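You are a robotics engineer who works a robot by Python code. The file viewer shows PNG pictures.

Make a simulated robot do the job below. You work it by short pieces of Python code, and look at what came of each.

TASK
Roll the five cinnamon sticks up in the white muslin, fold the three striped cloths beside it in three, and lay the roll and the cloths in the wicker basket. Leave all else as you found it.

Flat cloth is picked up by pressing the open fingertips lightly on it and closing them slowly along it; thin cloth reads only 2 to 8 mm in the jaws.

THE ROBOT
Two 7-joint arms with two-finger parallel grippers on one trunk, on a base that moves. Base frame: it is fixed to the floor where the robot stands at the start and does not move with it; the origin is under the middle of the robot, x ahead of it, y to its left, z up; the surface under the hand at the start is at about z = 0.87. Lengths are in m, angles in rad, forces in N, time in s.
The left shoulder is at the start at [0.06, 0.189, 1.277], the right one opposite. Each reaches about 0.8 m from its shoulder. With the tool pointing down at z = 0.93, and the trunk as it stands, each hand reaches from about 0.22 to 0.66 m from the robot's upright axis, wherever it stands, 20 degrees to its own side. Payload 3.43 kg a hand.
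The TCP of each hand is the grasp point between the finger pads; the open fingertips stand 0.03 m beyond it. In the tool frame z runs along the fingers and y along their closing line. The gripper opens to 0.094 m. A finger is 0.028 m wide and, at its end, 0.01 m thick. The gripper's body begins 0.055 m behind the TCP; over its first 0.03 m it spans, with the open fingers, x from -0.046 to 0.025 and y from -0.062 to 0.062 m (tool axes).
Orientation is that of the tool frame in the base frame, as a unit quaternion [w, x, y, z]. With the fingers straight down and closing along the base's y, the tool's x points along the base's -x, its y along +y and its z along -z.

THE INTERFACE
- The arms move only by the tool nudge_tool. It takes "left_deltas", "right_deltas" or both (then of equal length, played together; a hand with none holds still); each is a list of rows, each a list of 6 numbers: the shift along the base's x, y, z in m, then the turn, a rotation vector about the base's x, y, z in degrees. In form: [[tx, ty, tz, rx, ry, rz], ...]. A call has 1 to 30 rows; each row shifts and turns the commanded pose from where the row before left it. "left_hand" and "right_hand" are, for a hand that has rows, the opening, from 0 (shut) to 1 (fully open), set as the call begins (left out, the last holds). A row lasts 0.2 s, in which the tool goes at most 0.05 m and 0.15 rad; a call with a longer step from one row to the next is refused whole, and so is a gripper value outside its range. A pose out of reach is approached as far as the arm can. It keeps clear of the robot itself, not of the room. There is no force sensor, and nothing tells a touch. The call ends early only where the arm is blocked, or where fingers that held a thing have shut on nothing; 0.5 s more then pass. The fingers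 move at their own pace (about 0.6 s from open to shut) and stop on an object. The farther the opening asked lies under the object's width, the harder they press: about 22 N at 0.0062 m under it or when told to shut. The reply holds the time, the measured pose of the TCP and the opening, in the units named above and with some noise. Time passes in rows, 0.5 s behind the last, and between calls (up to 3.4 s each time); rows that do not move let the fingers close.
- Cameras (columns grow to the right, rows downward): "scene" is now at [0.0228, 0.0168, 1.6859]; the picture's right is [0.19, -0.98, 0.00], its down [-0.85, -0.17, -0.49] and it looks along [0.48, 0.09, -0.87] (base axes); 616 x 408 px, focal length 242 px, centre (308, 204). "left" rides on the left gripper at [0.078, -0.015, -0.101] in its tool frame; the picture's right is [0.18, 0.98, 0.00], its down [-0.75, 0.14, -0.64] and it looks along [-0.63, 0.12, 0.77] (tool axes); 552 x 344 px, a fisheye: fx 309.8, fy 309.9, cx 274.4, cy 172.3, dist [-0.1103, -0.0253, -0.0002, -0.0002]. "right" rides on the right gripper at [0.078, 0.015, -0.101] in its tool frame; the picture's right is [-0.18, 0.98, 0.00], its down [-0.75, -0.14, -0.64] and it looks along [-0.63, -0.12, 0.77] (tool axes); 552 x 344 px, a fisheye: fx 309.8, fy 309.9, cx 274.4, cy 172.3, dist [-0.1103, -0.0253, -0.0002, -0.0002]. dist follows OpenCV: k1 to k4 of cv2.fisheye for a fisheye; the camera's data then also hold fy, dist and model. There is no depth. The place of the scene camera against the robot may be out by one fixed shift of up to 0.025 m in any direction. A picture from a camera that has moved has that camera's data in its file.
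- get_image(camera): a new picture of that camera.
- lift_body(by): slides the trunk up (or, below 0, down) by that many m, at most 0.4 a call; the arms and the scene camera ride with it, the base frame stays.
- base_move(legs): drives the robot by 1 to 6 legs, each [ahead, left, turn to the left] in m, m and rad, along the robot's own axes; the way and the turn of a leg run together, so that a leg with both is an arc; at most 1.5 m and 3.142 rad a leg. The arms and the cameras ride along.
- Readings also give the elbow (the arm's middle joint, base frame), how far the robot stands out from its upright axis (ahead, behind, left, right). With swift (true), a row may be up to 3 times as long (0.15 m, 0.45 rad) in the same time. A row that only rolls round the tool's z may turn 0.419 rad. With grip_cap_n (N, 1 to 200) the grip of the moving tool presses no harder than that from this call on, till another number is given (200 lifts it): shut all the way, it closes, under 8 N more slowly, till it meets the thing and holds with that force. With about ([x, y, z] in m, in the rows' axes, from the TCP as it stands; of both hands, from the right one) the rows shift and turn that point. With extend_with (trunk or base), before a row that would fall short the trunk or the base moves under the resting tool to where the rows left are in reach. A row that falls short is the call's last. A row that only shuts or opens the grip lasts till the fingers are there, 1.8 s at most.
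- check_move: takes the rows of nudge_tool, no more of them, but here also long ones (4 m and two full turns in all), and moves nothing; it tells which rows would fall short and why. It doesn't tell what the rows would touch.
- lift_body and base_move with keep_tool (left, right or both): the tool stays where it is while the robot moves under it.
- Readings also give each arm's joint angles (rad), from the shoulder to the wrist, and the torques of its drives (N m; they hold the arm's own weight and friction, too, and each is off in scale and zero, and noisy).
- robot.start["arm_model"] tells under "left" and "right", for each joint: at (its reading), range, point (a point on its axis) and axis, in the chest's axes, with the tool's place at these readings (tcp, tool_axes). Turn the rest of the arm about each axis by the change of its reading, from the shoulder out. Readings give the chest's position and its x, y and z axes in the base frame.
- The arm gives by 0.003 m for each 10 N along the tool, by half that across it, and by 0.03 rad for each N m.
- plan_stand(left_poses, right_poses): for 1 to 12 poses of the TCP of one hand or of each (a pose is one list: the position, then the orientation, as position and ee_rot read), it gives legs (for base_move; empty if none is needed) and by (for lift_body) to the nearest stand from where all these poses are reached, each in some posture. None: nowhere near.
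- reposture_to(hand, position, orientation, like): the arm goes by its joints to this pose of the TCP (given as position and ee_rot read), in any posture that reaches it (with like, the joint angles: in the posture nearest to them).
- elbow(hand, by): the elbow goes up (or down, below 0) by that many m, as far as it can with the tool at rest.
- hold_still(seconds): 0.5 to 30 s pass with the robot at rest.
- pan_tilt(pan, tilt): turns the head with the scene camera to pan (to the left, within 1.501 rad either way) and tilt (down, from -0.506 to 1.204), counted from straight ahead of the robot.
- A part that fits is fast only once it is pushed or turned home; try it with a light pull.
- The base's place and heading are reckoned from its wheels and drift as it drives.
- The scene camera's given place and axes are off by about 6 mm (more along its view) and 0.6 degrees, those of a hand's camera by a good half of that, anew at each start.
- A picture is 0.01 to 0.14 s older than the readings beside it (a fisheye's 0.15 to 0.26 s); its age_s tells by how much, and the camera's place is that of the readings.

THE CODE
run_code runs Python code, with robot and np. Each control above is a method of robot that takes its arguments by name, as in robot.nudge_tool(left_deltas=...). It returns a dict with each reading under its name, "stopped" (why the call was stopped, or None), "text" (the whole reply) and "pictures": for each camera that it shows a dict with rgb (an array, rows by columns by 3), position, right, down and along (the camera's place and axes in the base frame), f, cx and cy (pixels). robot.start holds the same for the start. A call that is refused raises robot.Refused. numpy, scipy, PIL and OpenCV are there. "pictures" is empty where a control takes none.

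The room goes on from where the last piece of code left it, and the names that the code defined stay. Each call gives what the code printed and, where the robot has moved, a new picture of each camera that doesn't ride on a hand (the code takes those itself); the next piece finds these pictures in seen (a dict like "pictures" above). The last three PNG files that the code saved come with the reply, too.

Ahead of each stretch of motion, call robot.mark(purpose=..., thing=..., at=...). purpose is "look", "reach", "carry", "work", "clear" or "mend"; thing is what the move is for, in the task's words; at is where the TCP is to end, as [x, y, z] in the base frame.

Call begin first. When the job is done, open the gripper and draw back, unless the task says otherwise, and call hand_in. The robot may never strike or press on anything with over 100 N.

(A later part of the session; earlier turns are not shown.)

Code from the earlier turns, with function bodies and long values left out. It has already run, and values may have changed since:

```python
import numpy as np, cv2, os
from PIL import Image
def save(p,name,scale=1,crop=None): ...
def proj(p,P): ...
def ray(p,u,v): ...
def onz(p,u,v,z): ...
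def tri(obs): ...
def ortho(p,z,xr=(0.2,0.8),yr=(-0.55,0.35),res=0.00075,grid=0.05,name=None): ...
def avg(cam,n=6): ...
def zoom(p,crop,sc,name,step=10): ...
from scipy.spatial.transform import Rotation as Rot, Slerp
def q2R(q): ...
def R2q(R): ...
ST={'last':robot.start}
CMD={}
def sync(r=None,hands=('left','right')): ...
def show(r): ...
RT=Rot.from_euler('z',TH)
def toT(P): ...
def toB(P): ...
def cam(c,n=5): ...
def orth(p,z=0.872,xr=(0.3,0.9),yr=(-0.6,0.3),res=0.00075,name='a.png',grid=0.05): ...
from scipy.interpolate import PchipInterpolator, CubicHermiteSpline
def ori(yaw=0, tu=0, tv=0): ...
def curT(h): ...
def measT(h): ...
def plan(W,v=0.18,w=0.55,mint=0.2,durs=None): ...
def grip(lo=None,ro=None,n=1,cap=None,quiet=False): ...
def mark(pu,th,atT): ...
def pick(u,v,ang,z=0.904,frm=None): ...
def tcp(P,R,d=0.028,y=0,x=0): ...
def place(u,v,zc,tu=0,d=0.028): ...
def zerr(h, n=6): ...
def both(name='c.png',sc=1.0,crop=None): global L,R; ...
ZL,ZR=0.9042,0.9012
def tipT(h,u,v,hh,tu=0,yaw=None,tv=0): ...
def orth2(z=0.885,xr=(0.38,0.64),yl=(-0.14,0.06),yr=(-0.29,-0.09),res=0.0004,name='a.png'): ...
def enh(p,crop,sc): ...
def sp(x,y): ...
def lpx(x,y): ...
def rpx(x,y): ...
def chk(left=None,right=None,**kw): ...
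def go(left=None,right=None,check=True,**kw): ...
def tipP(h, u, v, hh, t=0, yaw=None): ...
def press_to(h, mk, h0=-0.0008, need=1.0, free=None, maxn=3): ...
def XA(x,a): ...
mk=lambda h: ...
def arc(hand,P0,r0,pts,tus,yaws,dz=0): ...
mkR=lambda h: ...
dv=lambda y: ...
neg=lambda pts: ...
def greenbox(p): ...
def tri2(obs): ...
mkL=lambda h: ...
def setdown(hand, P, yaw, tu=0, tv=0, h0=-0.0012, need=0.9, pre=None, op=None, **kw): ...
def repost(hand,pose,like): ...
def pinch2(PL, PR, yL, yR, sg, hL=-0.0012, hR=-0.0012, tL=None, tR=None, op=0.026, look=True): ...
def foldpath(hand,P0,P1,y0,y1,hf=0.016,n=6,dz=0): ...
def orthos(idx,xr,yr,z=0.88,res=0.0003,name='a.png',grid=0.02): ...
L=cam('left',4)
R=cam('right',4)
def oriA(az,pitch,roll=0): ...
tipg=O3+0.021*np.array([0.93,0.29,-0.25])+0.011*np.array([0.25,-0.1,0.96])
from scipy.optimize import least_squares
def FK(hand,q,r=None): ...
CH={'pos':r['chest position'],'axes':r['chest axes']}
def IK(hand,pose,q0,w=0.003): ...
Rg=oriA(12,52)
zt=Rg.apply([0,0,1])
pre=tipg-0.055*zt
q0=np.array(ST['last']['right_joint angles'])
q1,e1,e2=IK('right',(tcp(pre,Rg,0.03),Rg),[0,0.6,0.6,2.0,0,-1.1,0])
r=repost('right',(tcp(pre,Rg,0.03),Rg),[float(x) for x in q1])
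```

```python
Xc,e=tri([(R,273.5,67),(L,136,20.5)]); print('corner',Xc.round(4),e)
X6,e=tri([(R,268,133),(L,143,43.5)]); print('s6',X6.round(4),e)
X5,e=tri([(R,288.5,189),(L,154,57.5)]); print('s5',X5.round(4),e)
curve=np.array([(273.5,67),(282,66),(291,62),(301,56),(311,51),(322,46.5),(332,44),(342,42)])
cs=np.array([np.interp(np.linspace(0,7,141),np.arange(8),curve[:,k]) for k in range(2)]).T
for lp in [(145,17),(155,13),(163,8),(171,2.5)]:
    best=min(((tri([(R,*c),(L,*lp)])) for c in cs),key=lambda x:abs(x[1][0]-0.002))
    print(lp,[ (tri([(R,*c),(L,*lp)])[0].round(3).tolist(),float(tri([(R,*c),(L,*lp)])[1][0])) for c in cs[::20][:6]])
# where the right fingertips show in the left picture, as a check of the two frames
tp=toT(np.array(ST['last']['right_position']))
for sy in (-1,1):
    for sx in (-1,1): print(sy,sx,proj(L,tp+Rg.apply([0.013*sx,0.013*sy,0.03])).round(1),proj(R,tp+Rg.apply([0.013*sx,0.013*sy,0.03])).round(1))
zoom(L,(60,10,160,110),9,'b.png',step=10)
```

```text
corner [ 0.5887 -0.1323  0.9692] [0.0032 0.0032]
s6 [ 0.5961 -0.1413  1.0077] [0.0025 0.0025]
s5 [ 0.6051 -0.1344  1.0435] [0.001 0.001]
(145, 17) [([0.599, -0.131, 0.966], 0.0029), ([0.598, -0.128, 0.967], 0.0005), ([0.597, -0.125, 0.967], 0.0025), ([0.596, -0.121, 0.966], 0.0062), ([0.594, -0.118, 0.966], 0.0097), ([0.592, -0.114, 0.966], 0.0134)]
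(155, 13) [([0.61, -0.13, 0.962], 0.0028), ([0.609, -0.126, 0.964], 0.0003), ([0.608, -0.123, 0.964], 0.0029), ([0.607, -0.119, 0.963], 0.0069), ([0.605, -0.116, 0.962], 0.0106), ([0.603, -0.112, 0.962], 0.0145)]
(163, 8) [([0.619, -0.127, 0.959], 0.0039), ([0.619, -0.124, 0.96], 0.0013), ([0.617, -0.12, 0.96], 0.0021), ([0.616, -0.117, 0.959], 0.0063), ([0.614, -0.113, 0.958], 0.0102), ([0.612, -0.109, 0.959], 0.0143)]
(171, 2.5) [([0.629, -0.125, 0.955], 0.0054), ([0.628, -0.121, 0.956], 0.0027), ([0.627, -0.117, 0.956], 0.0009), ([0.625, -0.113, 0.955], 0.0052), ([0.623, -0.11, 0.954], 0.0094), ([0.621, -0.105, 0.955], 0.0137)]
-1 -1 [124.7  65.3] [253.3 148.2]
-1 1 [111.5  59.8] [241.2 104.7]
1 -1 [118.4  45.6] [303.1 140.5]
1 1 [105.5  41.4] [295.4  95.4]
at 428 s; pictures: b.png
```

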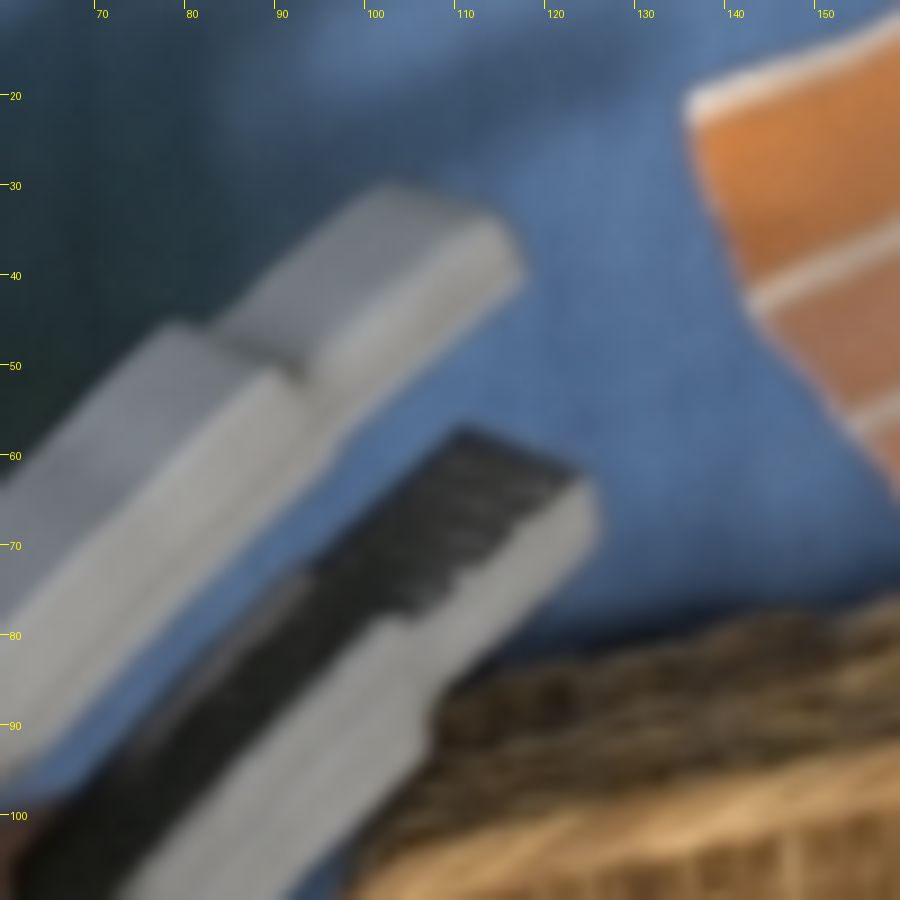

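```python
Rg=oriA(15,52)
O3=np.array([0.589,-0.1355,0.969]); tipg=O3+Rg.apply([-0.009,0,0.024]); print(tipg)
mid=tipg-Rg.apply([0,0,0.03])
r=go(right=[(tcp(mid,Rg,0.03),Rg),(tcp(tipg,Rg,0.03),Rg)],ro=0.036,cap=20,durs=[0.5,0.5],quiet=True)
both('a.png',1.4)
r=grip(ro=0,cap=10,n=3)
both('c.png',1.4)
```

```text
[ 0.61261999 -0.12917104  0.96131622]
t 432.2 stopped None
left [ 0.6474 -0.0081  1.1999] err mm [-0.1  0.7 -0.3] deg [0.1 0.2 0. ] open 0.002 q [-0.55  0.66 -0.14  1.72  0.    0.38 -1.02] tau [-0.01, -13.25, -8.33, -6.78, -0.03, -0.56, 0.14]
right [ 0.6016 -0.0669  0.9795] err mm [ 0.3  0.8 -0.3] deg [-0.3  0.2 -0.2] open 0.0059 q [ 0.01  0.74  0.69  1.89 -0.24 -1.08 -0.06] tau [-0.02, -10.14, -7.59, -0.73, -0.06, -0.93, 0.11]
at 434 s; pictures: scene, a.png, c.png
```

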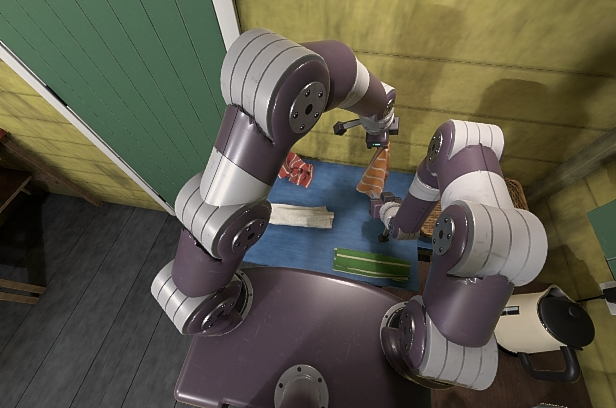

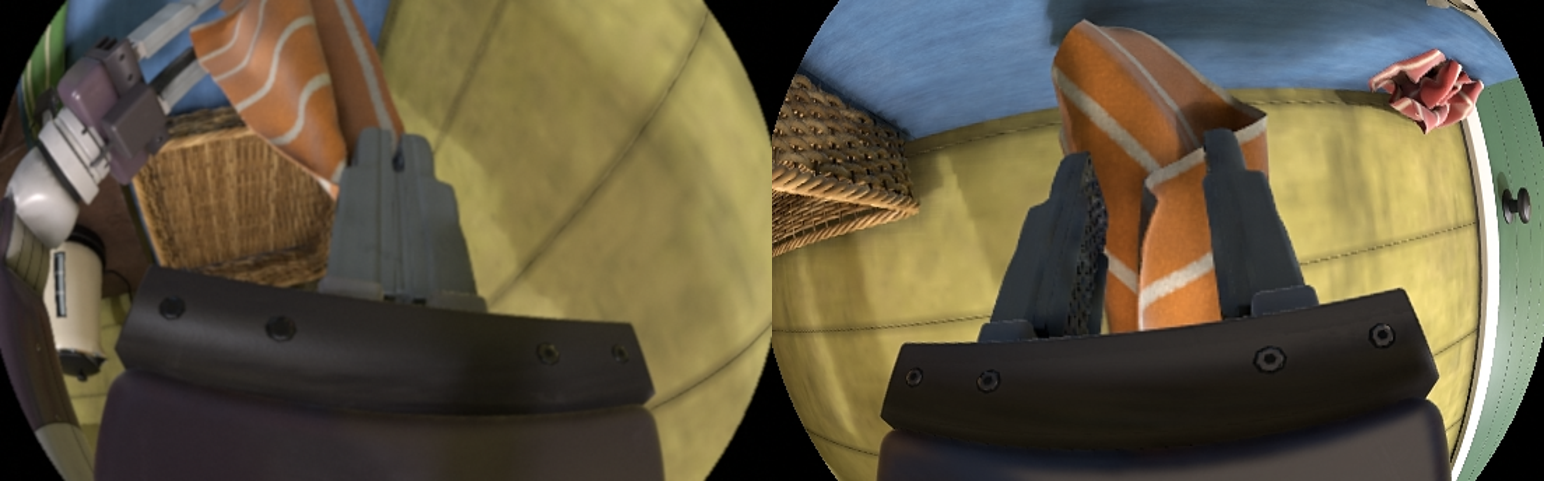

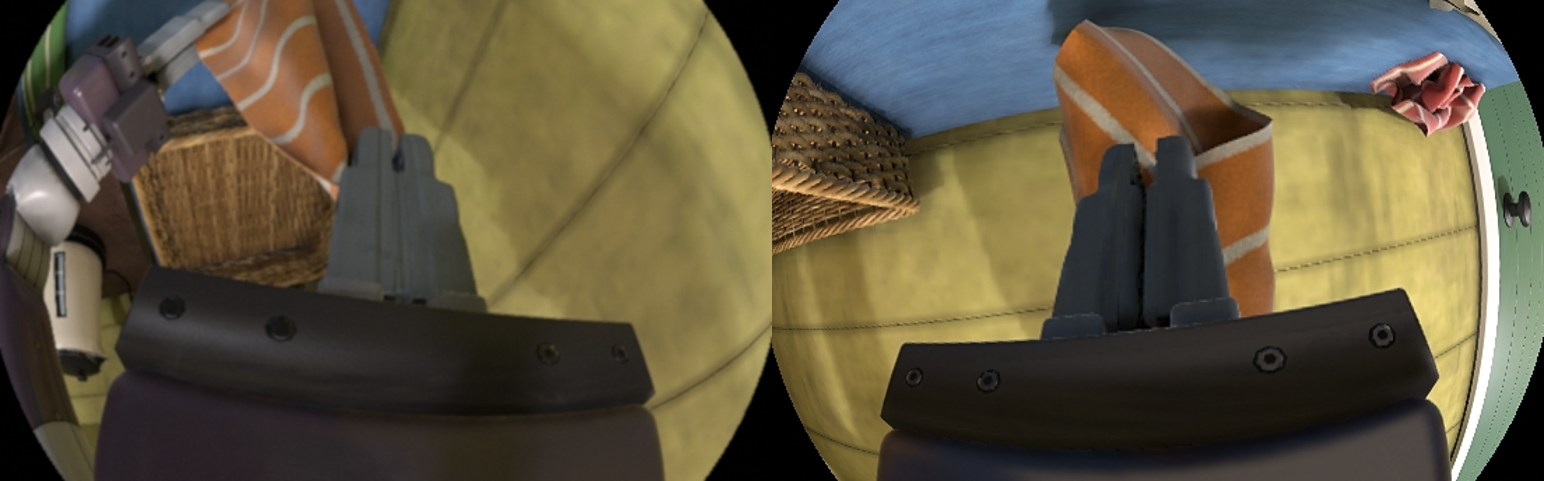

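```python
def dense(hand,keys,durs,first=None):
    # keys: (u,v,h,t,yaw) incl. the present one; one pose per 0.2 s row, always leaning in the arm's plane
    K=np.array(keys,float); t=np.r_[0,np.cumsum(durs)]; n=int(round(t[-1]/0.2))
    dy=PchipInterpolator(t,K).derivative()(t); dy[0]=(K[1]-K[0])/(t[1]-t[0])*0.5; dy[-1]=(K[-1]-K[-2])/(t[-1]-t[-2])*0.4
    Y=CubicHermiteSpline(t,K,dy)(np.linspace(0,t[-1],n+1))
    P=[tipP(hand,y[0],y[1],y[2],y[3],yaw=y[4]) for y in Y]
    # blend away any difference between the present pose and the first key
    p0,R0=toT(CMD[hand][0]),RT.inv()*CMD[hand][1]; dp=p0-P[0][0]; dr=(R0*P[0][1].inv()).as_rotvec(); m=max(2,min(n,first or 4)); out=[]
    for i in range(1,n+1):
        w=max(0,1-i/m); out.append((P[i][0]+dp*w,Rot.from_rotvec(dr*w)*P[i][1]))
    return out
def gd(left=None,right=None,durs=None,test=False,**kw):
    wl=dense('left',left,durs) if left else None; wr=dense('right',right,durs) if right else None
    n=len(wl or wr)
    if test: return chk(wl,wr,durs=[0.2]*n)
    return go(left=wl,right=wr,durs=[0.2]*n,**kw)
r=grip(ro=0,cap=15,n=1)
kl=[(0.655,-0.09,0.30,30,-90),(0.653,-0.07,0.29,29,-90),(0.652,-0.045,0.28,27,-90),(0.65,-0.028,0.27,25,-90)]
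kr=[(0.6126,-0.129,0.090,52,15),(0.63,-0.185,0.15,44,45),(0.645,-0.228,0.21,35,75),(0.65,-0.25,0.27,27,90)]
print(gd(kl,kr,[0.8,0.8,0.8],test=True))
```

```text
t 437.7 stopped None
left [ 0.6474 -0.0082  1.1999] err mm [-0.1  0.6 -0.3] deg [0.1 0.2 0. ] open 0.002 q [-0.55  0.66 -0.14  1.72  0.    0.38 -1.02] tau [-0.24, -13.14, -8.44, -6.59, -0.06, -0.54, 0.13]
right [ 0.6015 -0.0668  0.9795] err mm [ 0.2  0.9 -0.3] deg [-0.3  0.2 -0.2] open 0.0059 q [ 0.01  0.74  0.69  1.89 -0.24 -1.08 -0.06] tau [0.42, -10.25, -7.89, -0.98, -0.01, -0.92, 0.14]
True
at 438 s; pictures: scene
```

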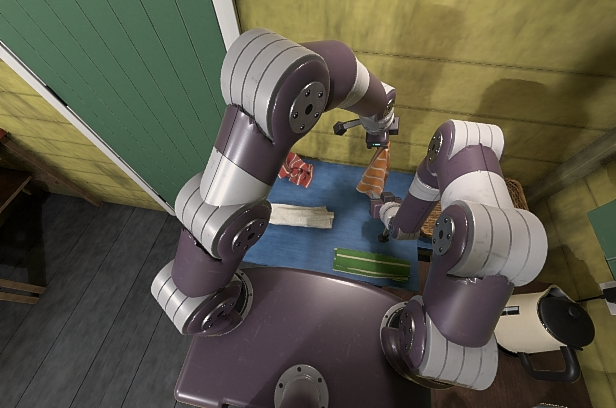

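```python
mark('work','orange striped cloth',(0.65,-0.25,ZR+0.27))
r=gd(kl,kr,[0.8,0.8,0.8])
both('c.png',1.4); S=cam('scene',6); zoom(S,(320,100,450,230),8,'s.png',step=10)
```

```text
t 442.1 stopped None
left [0.6365 0.0507 1.171 ] err mm [-0.6  0.5 -0.4] deg [-0.2 -0.3  0.1] open 0.002 q [-0.45  0.63 -0.09  1.81  0.01  0.35 -1.12] tau [0.44, -13.26, -7.98, -6.36, 0.0, -0.5, 0.16]
right [ 0.6604 -0.1744  1.1687] err mm [-0.1 -0.3  0.8] deg [ 0.2  0.1 -0.2] open 0.0061 q [ 0.16  0.35  0.23  1.87  0.    0.22 -1.74] tau [0.04, -9.41, -10.34, -4.61, -0.02, -0.68, 0.11]
at 445 s; pictures: scene, c.png, s.png
```

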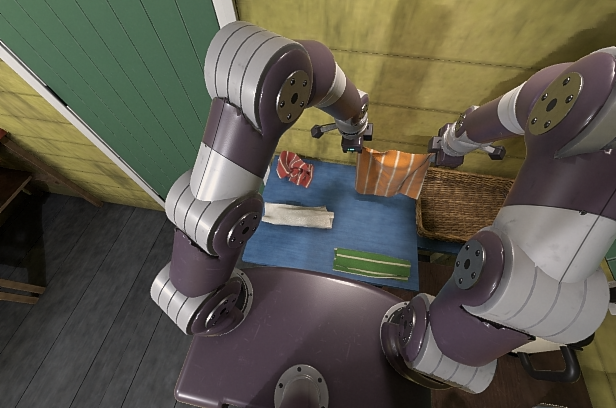

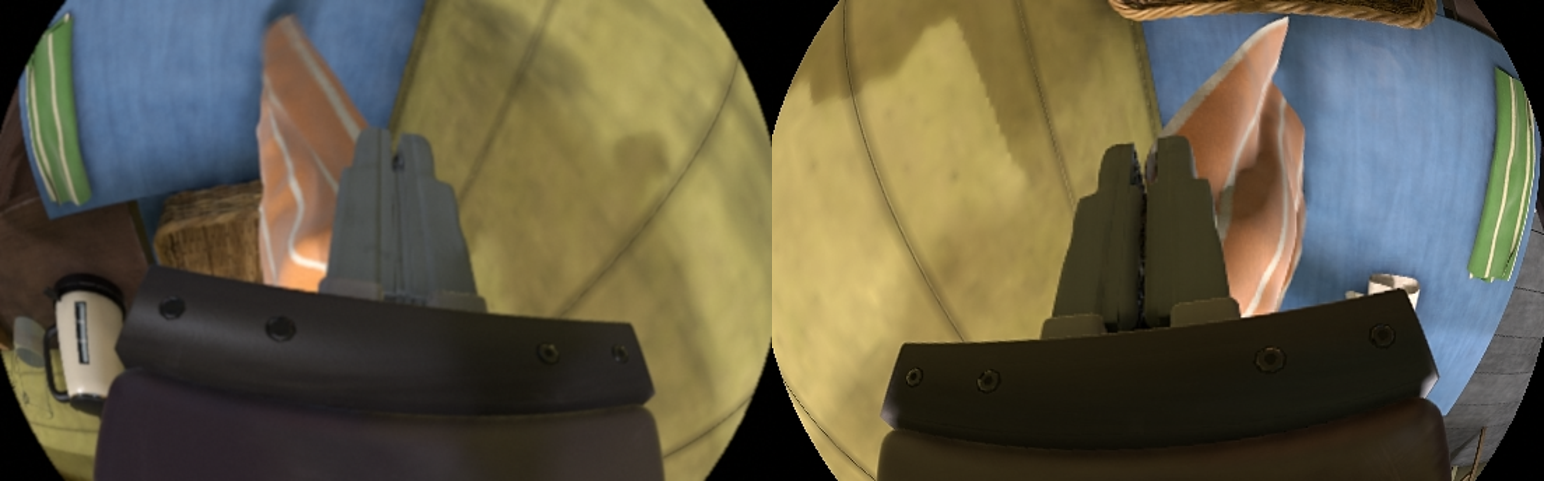

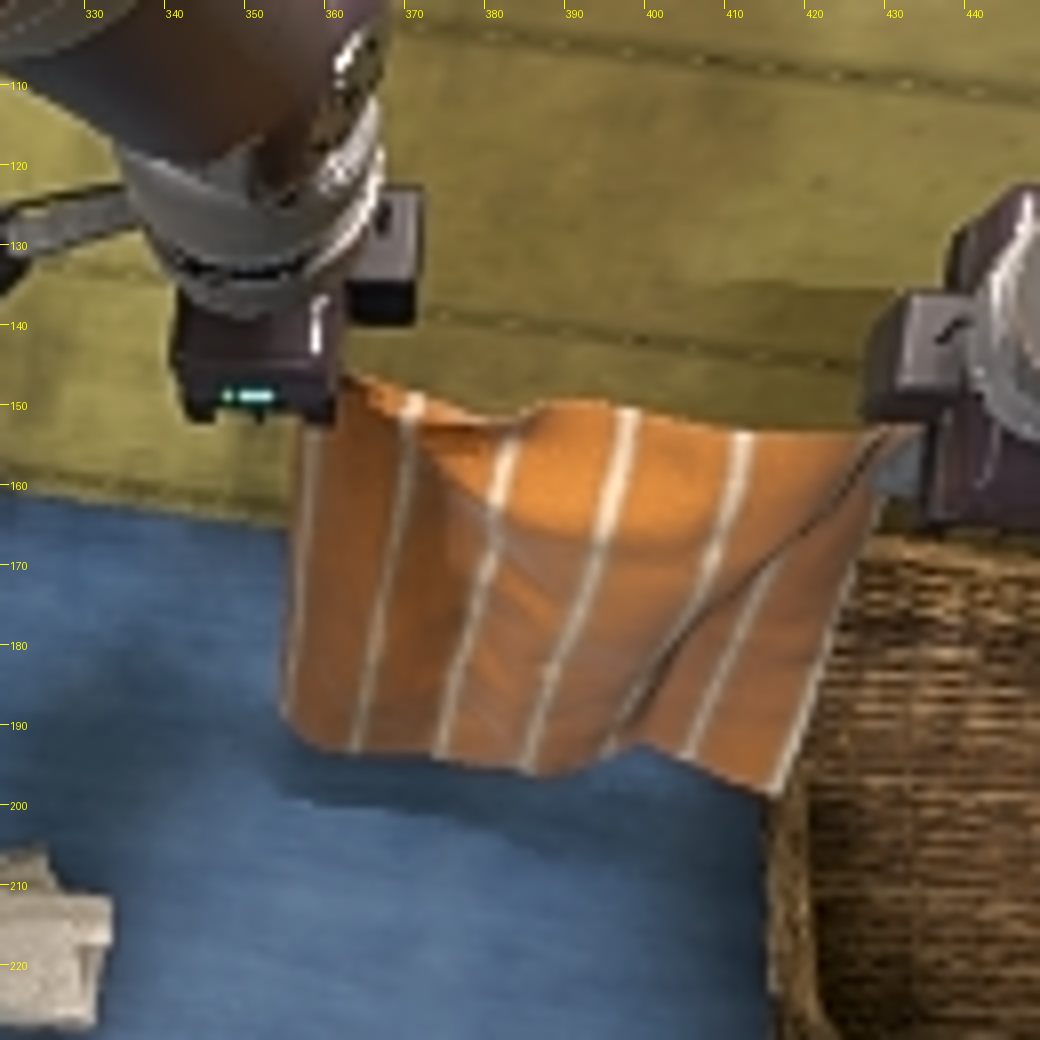

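```python
vL,vR=-0.022,-0.253
pts=[(0.648,0.237,20),(0.63,0.213,16),(0.59,0.195,10),(0.535,0.168,4),(0.473,0.135,0)]
kl=[(0.65,-0.028,0.27,25,-90)]+[(u,vL,h,t,-90) for u,h,t in pts]
kr=[(0.65,-0.25,0.27,27,90)]+[(u,vR,h,t,90) for u,h,t in pts]
mark('work','orange striped cloth',(0.473,vR,ZR+0.135))
r=gd(kl,kr,[0.6,0.4,0.4,0.6,0.6])
both('c.png',1.4)
S=cam('scene',8); orth(S,z=0.874,xr=(0.34,0.72),yr=(-0.32,0.1),res=0.0005,name='b.png',grid=0.02)
a=np.array(orth(L,z=0.875,xr=(0.42,0.68),yr=(-0.16,0.04),res=0.0004,name=None,grid=0.02))
b=np.array(orth(R,z=0.872,xr=(0.42,0.68),yr=(-0.31,-0.11),res=0.0004,name=None,grid=0.02))
Image.fromarray(np.hstack([a,b])).save('a.png')
```

```text
t 449.4 stopped None
left [0.4716 0.031  1.0394] err mm [-0.8 -0.7  0.2] deg [-0.2 -0.  -0. ] open 0.002 q [-0.66  0.69  0.1   1.98  0.    0.37 -0.91] tau [0.07, -11.68, -7.02, -4.5, -0.02, 0.15, 0.12]
right [ 0.4983 -0.1981  1.0359] err mm [-0.3 -0.3 -0.3] deg [-0.1  0.2 -0. ] open 0.0061 q [ 0.26  0.43  0.42  2.05 -0.01  0.23 -1.83] tau [0.29, -8.59, -8.8, -2.32, 0.03, 0.03, 0.14]
at 453 s; pictures: scene, c.png, b.png, a.png
```

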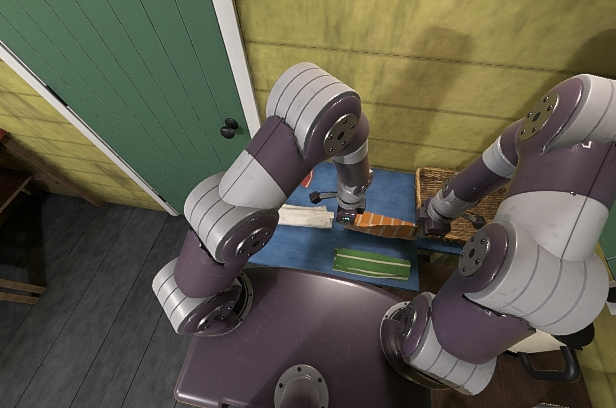

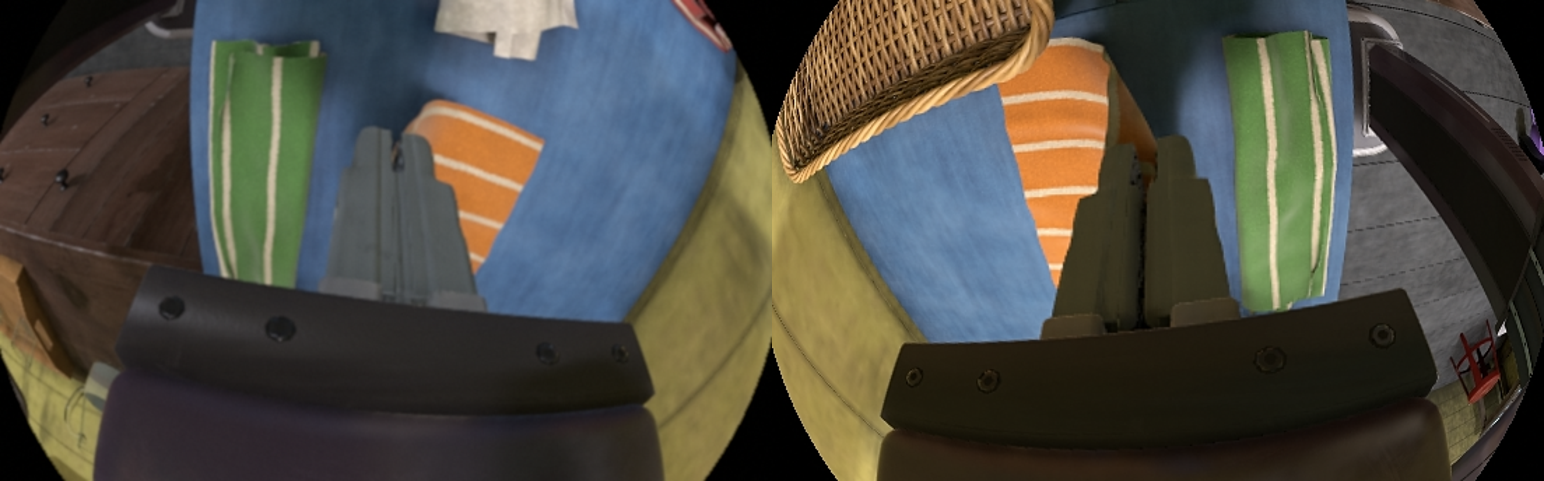

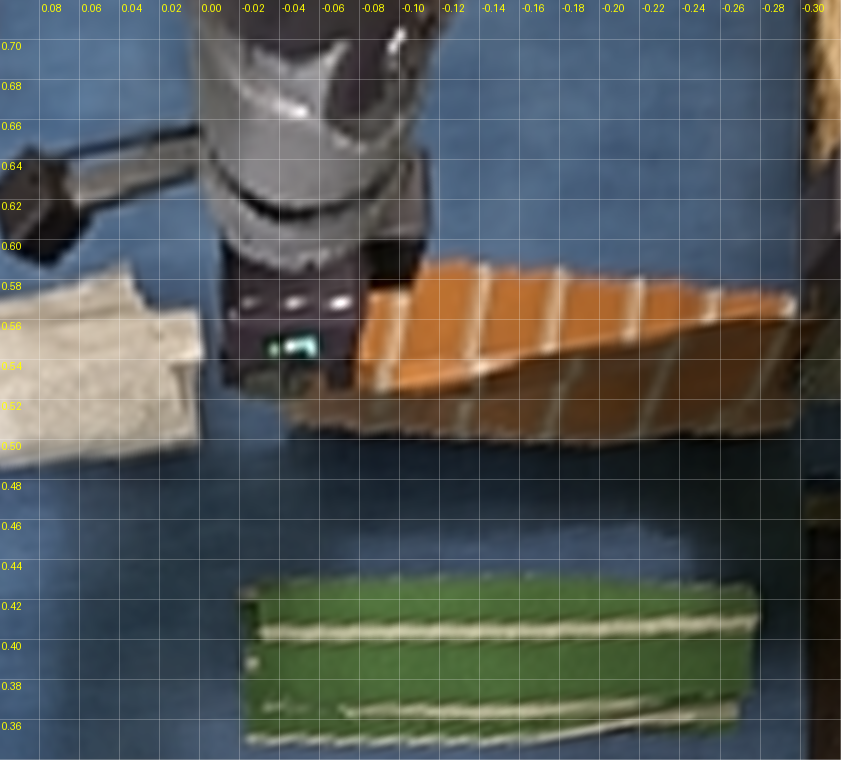

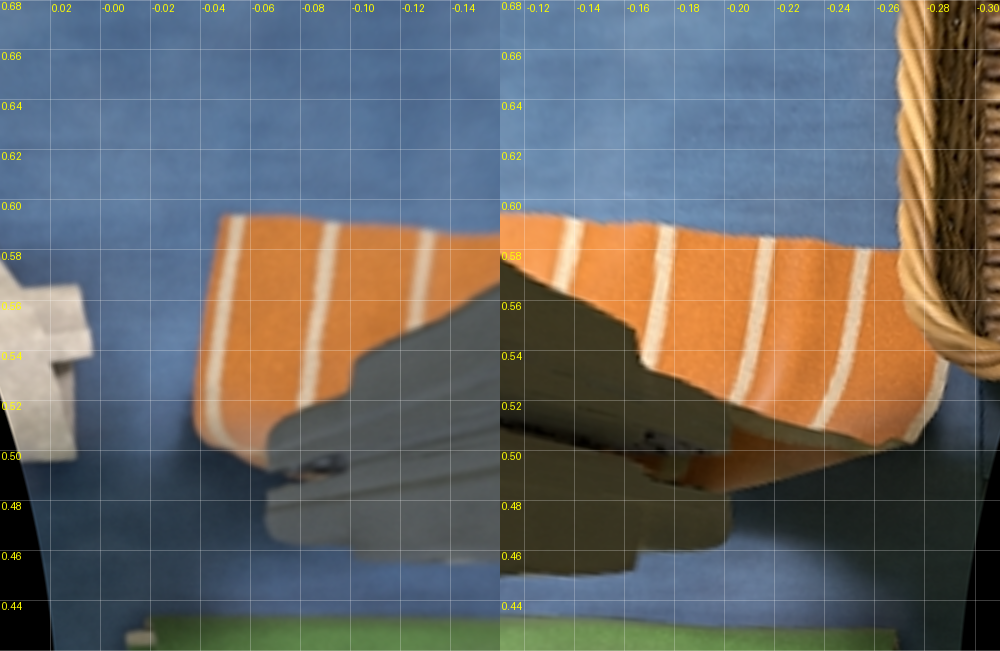

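```python
mark('mend','orange striped cloth',(0.508,-0.232,ZR+0.135))
kl=[(0.473,vL,0.135,0,-90),(0.53,-0.015,0.195,6,-90),(0.60,-0.004,0.238,13,-90),(0.635,0.0,0.236,15,-90),(0.625,0.0,0.21,13,-90),(0.56,-0.002,0.177,6,-90),(0.492,-0.006,0.135,0,-90)]
kr=[(0.473,vR,0.135,0,90),(0.535,-0.246,0.195,6,90),(0.61,-0.235,0.238,13,90),(0.648,-0.231,0.236,15,90),(0.638,-0.231,0.21,13,90),(0.574,-0.233,0.177,6,90),(0.506,-0.237,0.135,0,90)]
r=gd(kl,kr,[0.6,0.8,0.8,0.6,0.6,0.8])
both('c.png',1.4)
S=cam('scene',8); orth(S,z=0.874,xr=(0.34,0.72),yr=(-0.32,0.1),res=0.0005,name='b.png',grid=0.02)
a=np.array(orth(L,z=0.875,xr=(0.42,0.68),yr=(-0.16,0.04),res=0.0004,name=None,grid=0.02))
b=np.array(orth(R,z=0.872,xr=(0.42,0.68),yr=(-0.31,-0.11),res=0.0004,name=None,grid=0.02))
Image.fromarray(np.hstack([a,b])).save('a.png')
```

```text
t 458.3 stopped None
left [0.4889 0.0492 1.0394] err mm [-0.6 -0.5  0.2] deg [ 0.1  0.2 -0.2] open 0.002 q [-0.59  0.68  0.14  1.93  0.    0.39 -0.97] tau [0.54, -11.34, -7.15, -4.62, 0.02, 0.12, 0.11]
right [ 0.529  -0.1787  1.0362] err mm [-0.6 -0.5  0. ] deg [ 0.2  0.  -0. ] open 0.0061 q [ 0.19  0.48  0.41  1.95  0.01  0.3  -1.78] tau [-0.02, -9.19, -9.53, -2.55, -0.08, 0.07, 0.16]
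at 462 s; pictures: scene, c.png, b.png, a.png
```

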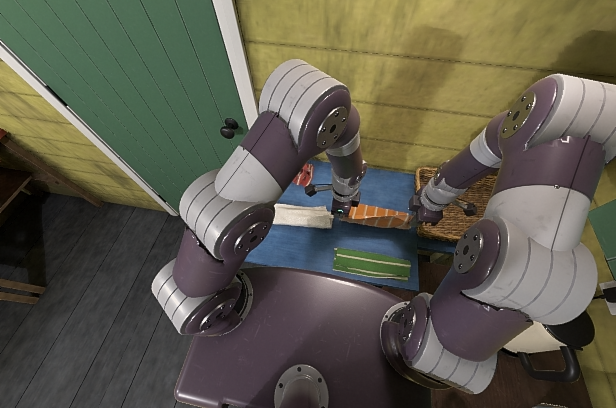

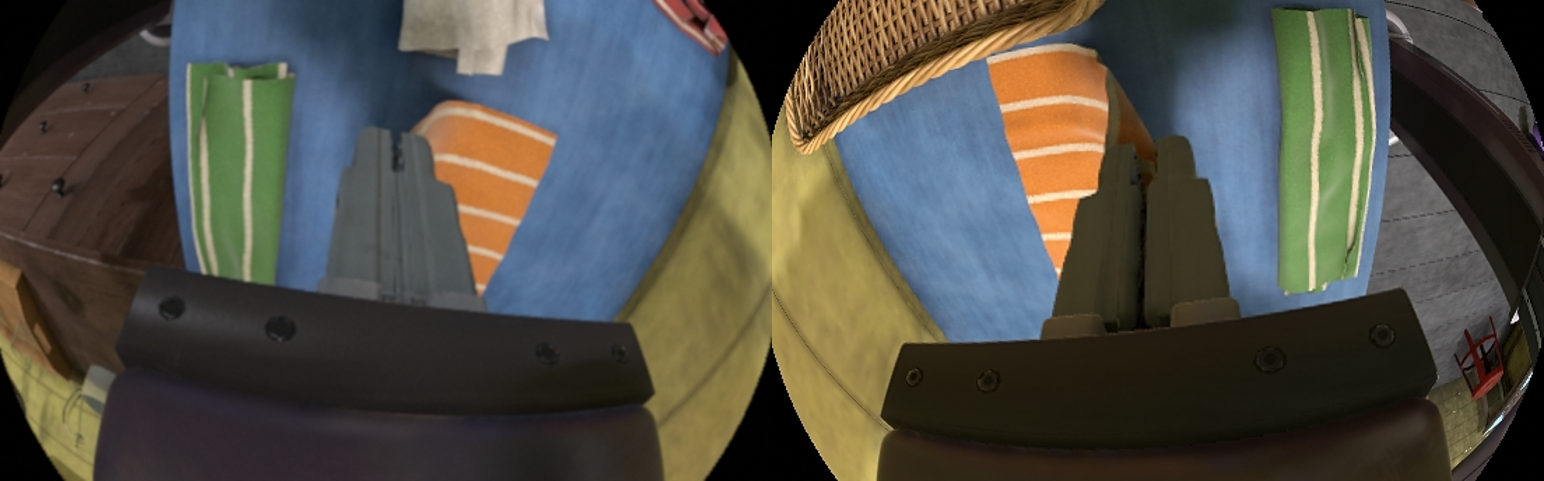

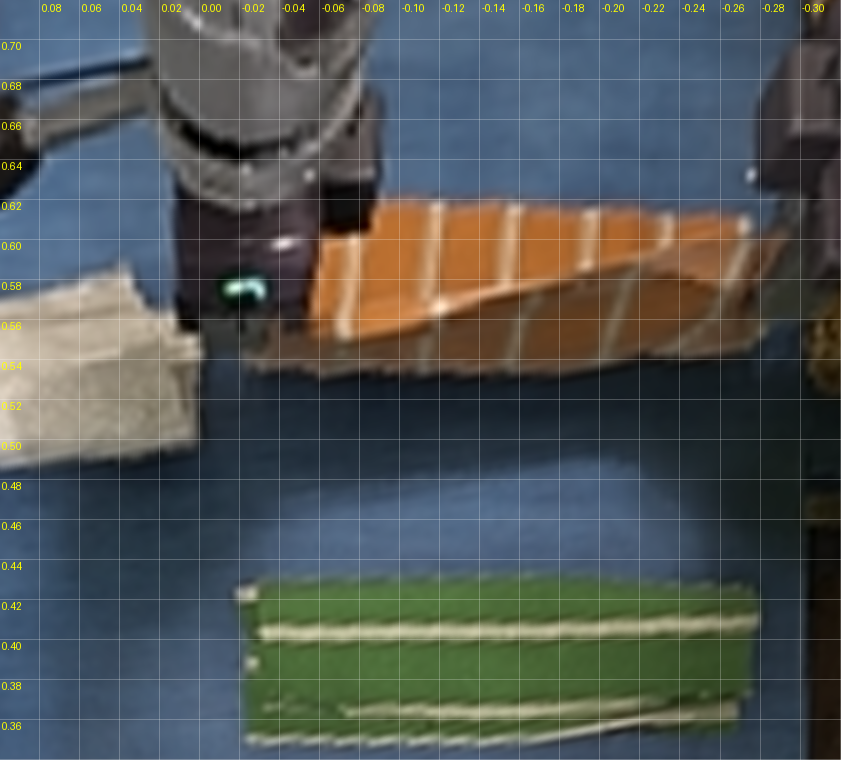

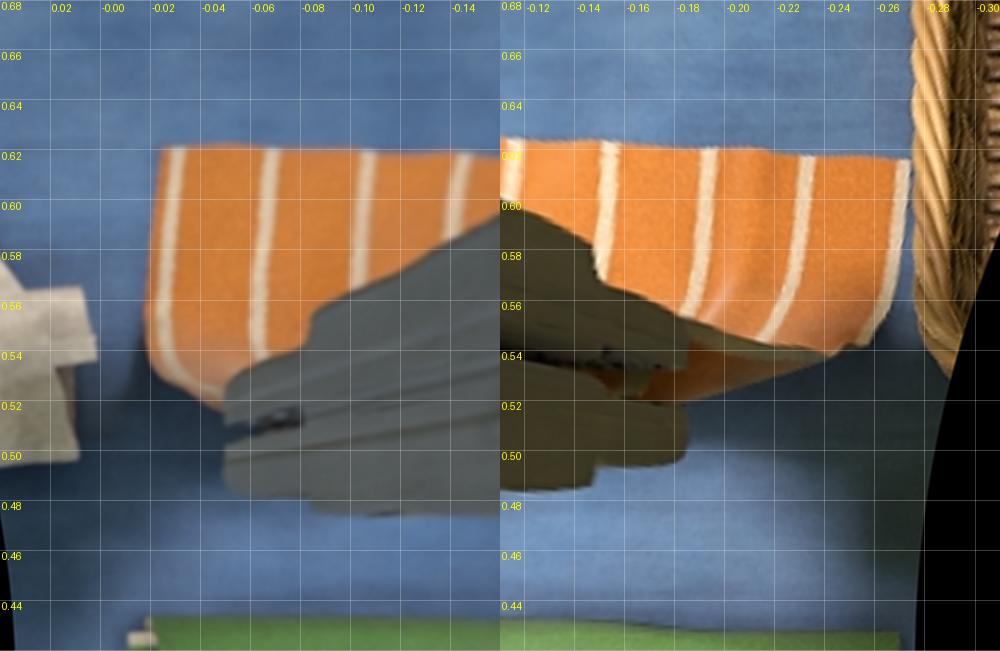

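```python
mark('work','orange striped cloth',(0.507,-0.258,ZR+0.014))
kl=[(0.492,-0.006,0.135,0,-90),(0.474,-0.012,0.10,0,-90),(0.466,-0.017,0.07,0,-90),(0.474,-0.021,0.046,0,-90),(0.492,-0.024,0.027,0,-90),(0.512,-0.025,0.014,0,-90)]
kr=[(0.506,-0.237,0.135,0,90),(0.476,-0.244,0.10,0,90),(0.462,-0.249,0.07,0,90),(0.469,-0.253,0.046,0,90),(0.487,-0.256,0.027,0,90),(0.507,-0.257,0.014,0,90)]
r=gd(kl,kr,[0.4]*5)
both('c.png',1.4)
S=cam('scene',8); orth(S,z=0.877,xr=(0.40,0.66),yr=(-0.32,0.06),res=0.0004,name='b.png',grid=0.02)
a=np.array(orth(L,z=0.878,xr=(0.42,0.64),yr=(-0.14,0.04),res=0.0003,name=None,grid=0.02))
b=np.array(orth(R,z=0.875,xr=(0.42,0.64),yr=(-0.31,-0.13),res=0.0003,name=None,grid=0.02))
Image.fromarray(np.hstack([a,b])).save('a.png')
```

```text
t 464.9 stopped None
left [0.5117 0.0332 0.9183] err mm [0.2 0.1 0.1] deg [ 0.1  0.2 -0. ] open 0.002 q [-0.6   1.08  0.1   1.7   0.    0.26 -0.96] tau [-0.23, -14.15, -6.79, -3.46, -0.11, 0.04, 0.19]
right [ 0.533  -0.1983  0.9152] err mm [ 0.2 -0.3  0. ] deg [0.2 0.  0.1] open 0.0061 q [ 0.25  0.84  0.48  1.74  0.04  0.09 -1.87] tau [0.72, -11.33, -8.3, -1.69, 0.12, 0.08, 0.08]
at 469 s; pictures: scene, c.png, b.png, a.png
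```

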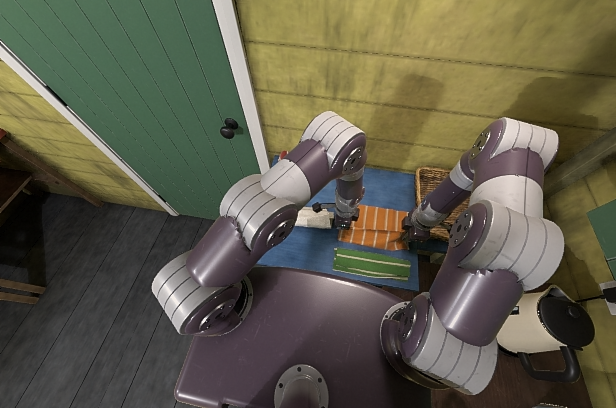

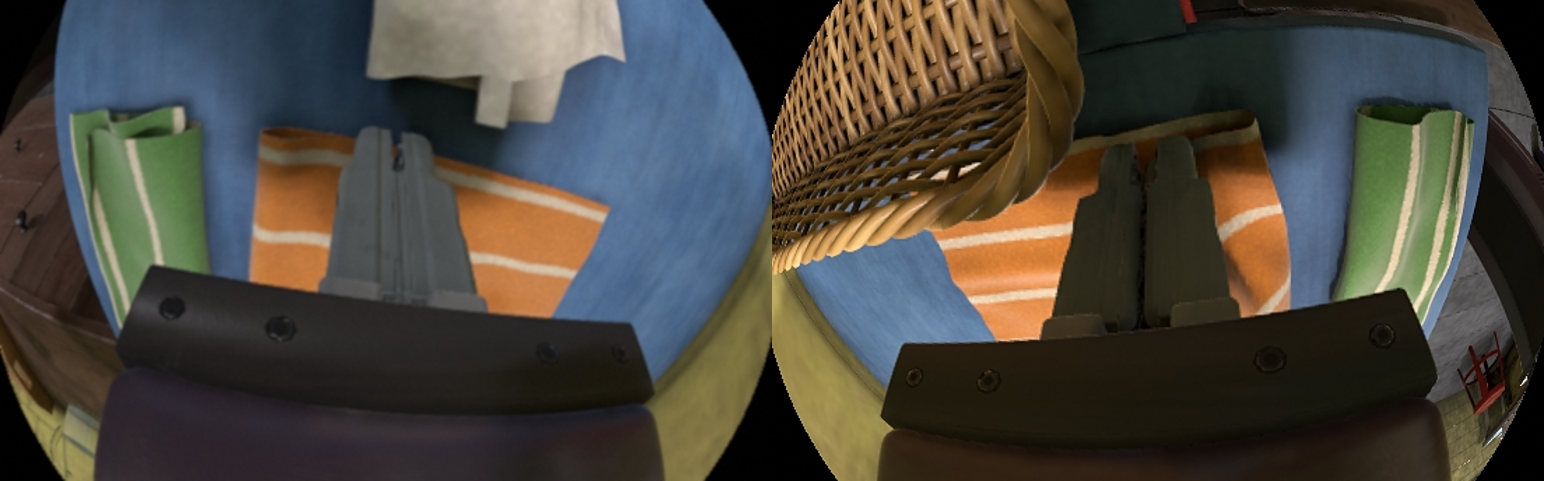

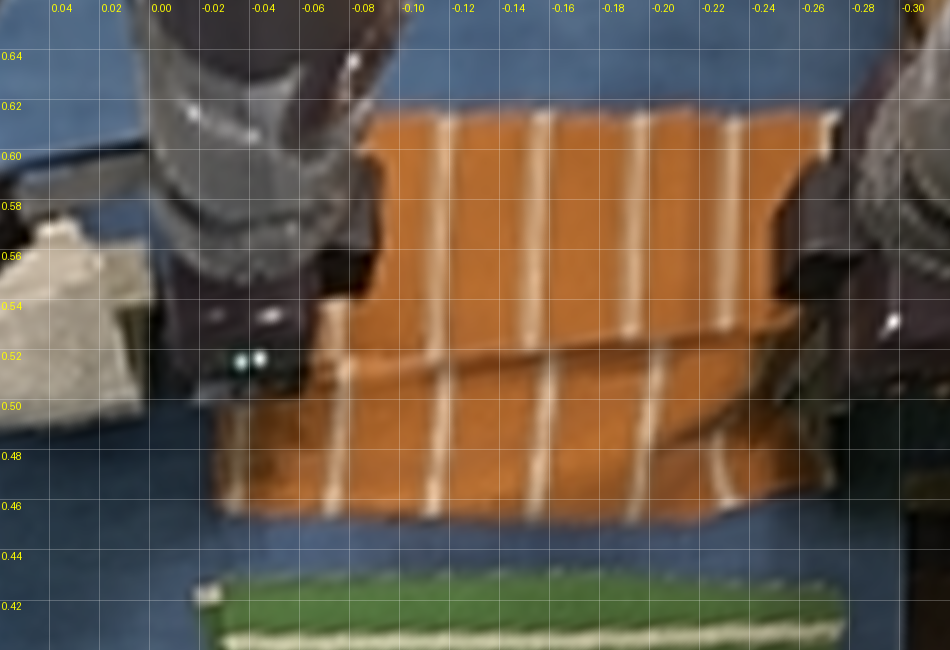

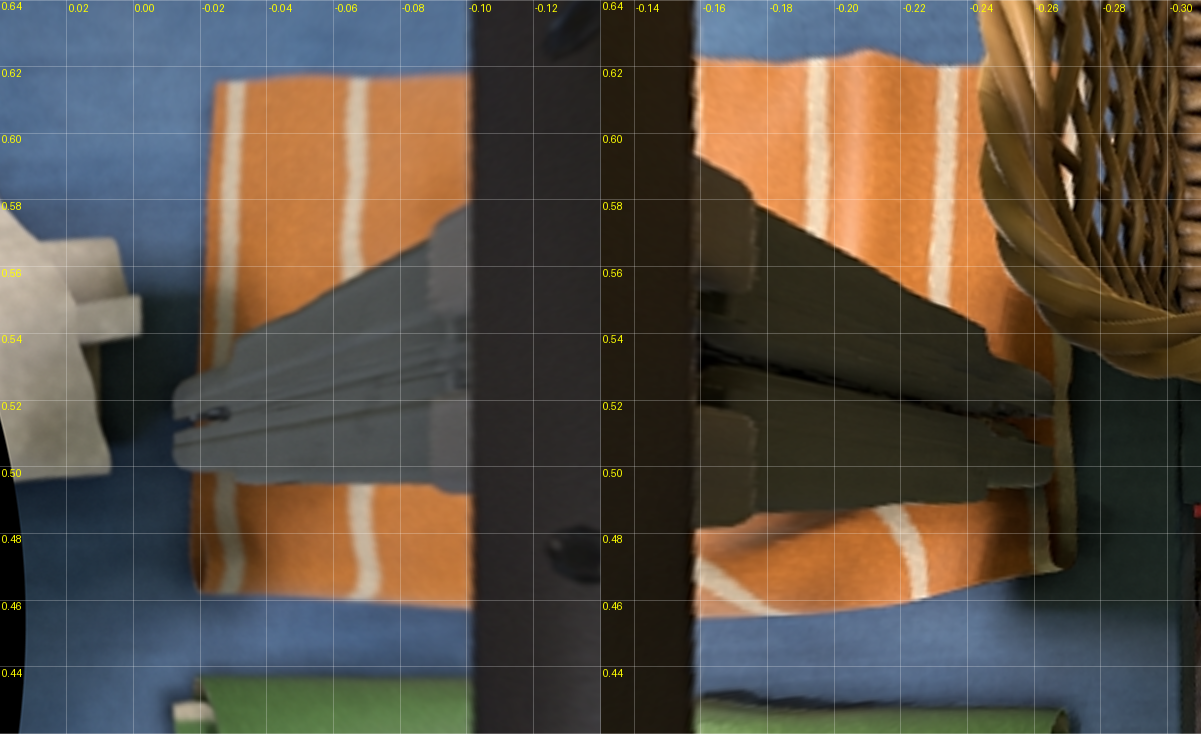

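```python
mark('clear','orange striped cloth',(0.555,-0.255,ZR+0.01))
wl=[tipT('left',0.522,-0.026,0.011),tipT('left',0.558,-0.028,0.008)]
wr=[tipT('right',0.514,-0.256,0.011),tipT('right',0.555,-0.255,0.008)]
r=go(left=wl,right=wr,lo=0.018,ro=0.02,cap=20,durs=[0.6,0.8],quiet=True)
mark('reach','orange striped cloth',(0.61,-0.254,ZR))
r=go(left=[tipT('left',0.58,-0.035,0.026),tipT('left',0.606,-0.042,0.025)],right=[tipT('right',0.58,-0.254,0.026),tipT('right',0.609,-0.253,0.025)],lo=0.026,ro=0.026,durs=[0.4,0.4])
both('c.png',1.4)
S=cam('scene',8); orth(S,z=0.877,xr=(0.40,0.66),yr=(-0.32,0.06),res=0.0004,name='b.png',grid=0.02)
a=np.array(orth(L,z=0.875,xr=(0.44,0.65),yr=(-0.14,0.02),res=0.00027,name=None,grid=0.01))
b=np.array(orth(R,z=0.872,xr=(0.44,0.65),yr=(-0.30,-0.14),res=0.00027,name=None,grid=0.01))
Image.fromarray(np.hstack([a,b])).save('a.png')
```

```text
t 472.2 stopped None
left [0.6063 0.0267 0.929 ] err mm [-0.6 -0.2 -0.2] deg [ 0.2  0.3 -0. ] open 0.0259 q [-0.52  1.26 -0.03  1.32 -0.    0.58 -1.04] tau [-0.54, -16.28, -8.5, -5.03, -0.09, 0.06, 0.22]
right [ 0.6341 -0.1828  0.9263] err mm [ 0.4 -0.4  0.1] deg [0.2 0.3 0.1] open 0.0263 q [ 0.18  1.01  0.3   1.41  0.01  0.42 -1.77] tau [0.76, -13.0, -10.18, -2.88, 0.11, -0.06, 0.11]
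at 472 s; pictures: scene, c.png, b.png, a.png
```

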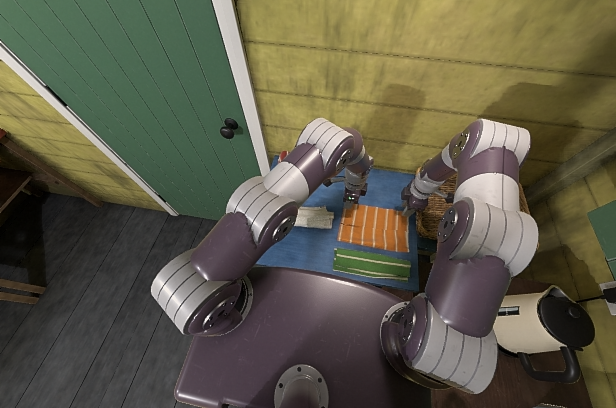

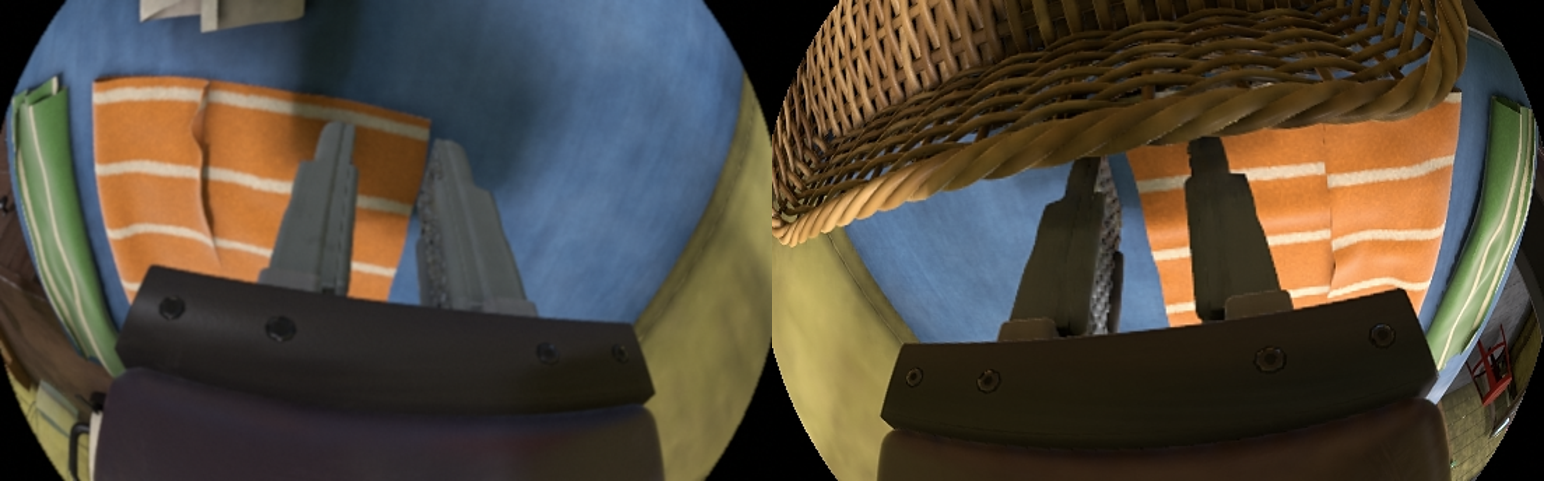

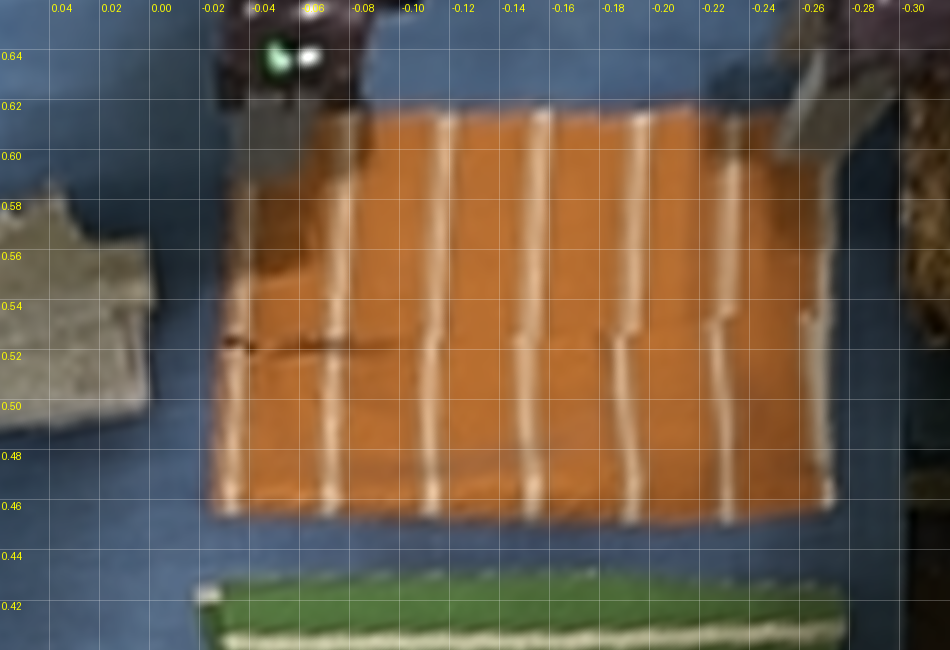

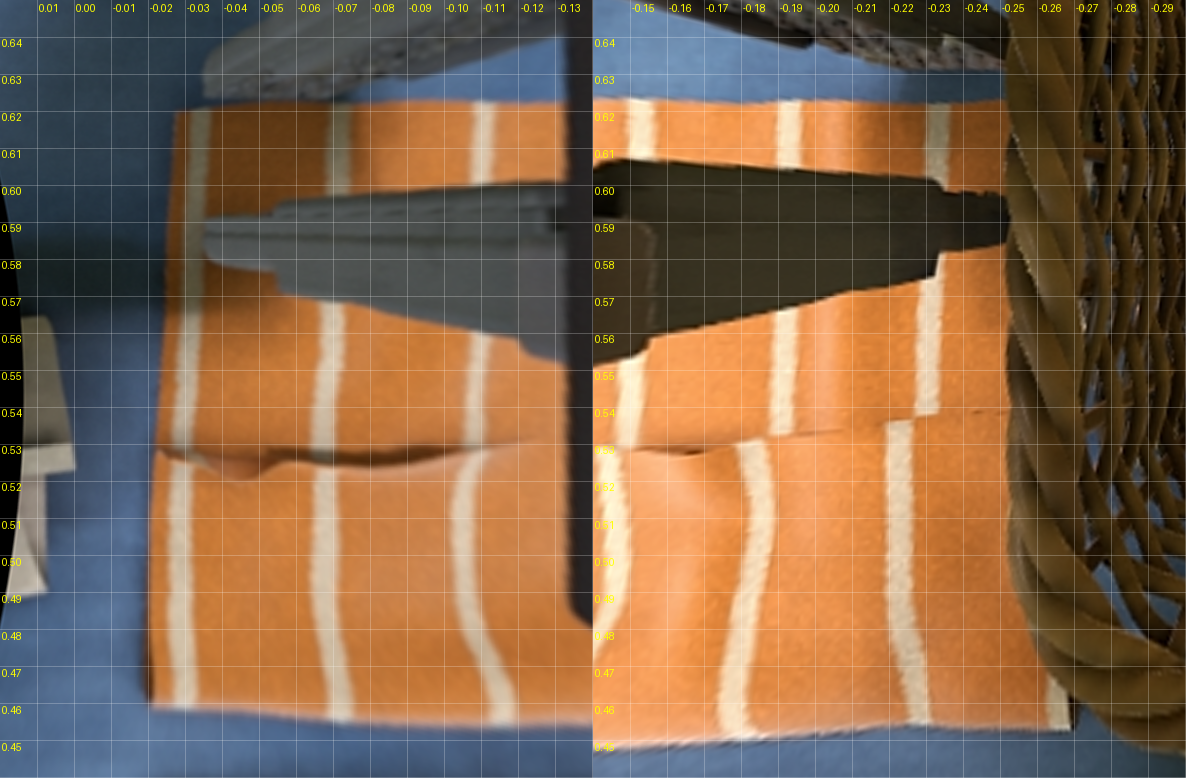

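```python
PL2,PR2=pinch2(np.array([0.6135,-0.046]),np.array([0.6105,-0.254]),-90,90,-1,hL=-0.0005,hR=-0.0012)
```

```text
h -0.0005 -0.0012 excess 2.1 0.8
openings 0.0022 0.0022
at 475 s; pictures: scene, a.png, c.png
```

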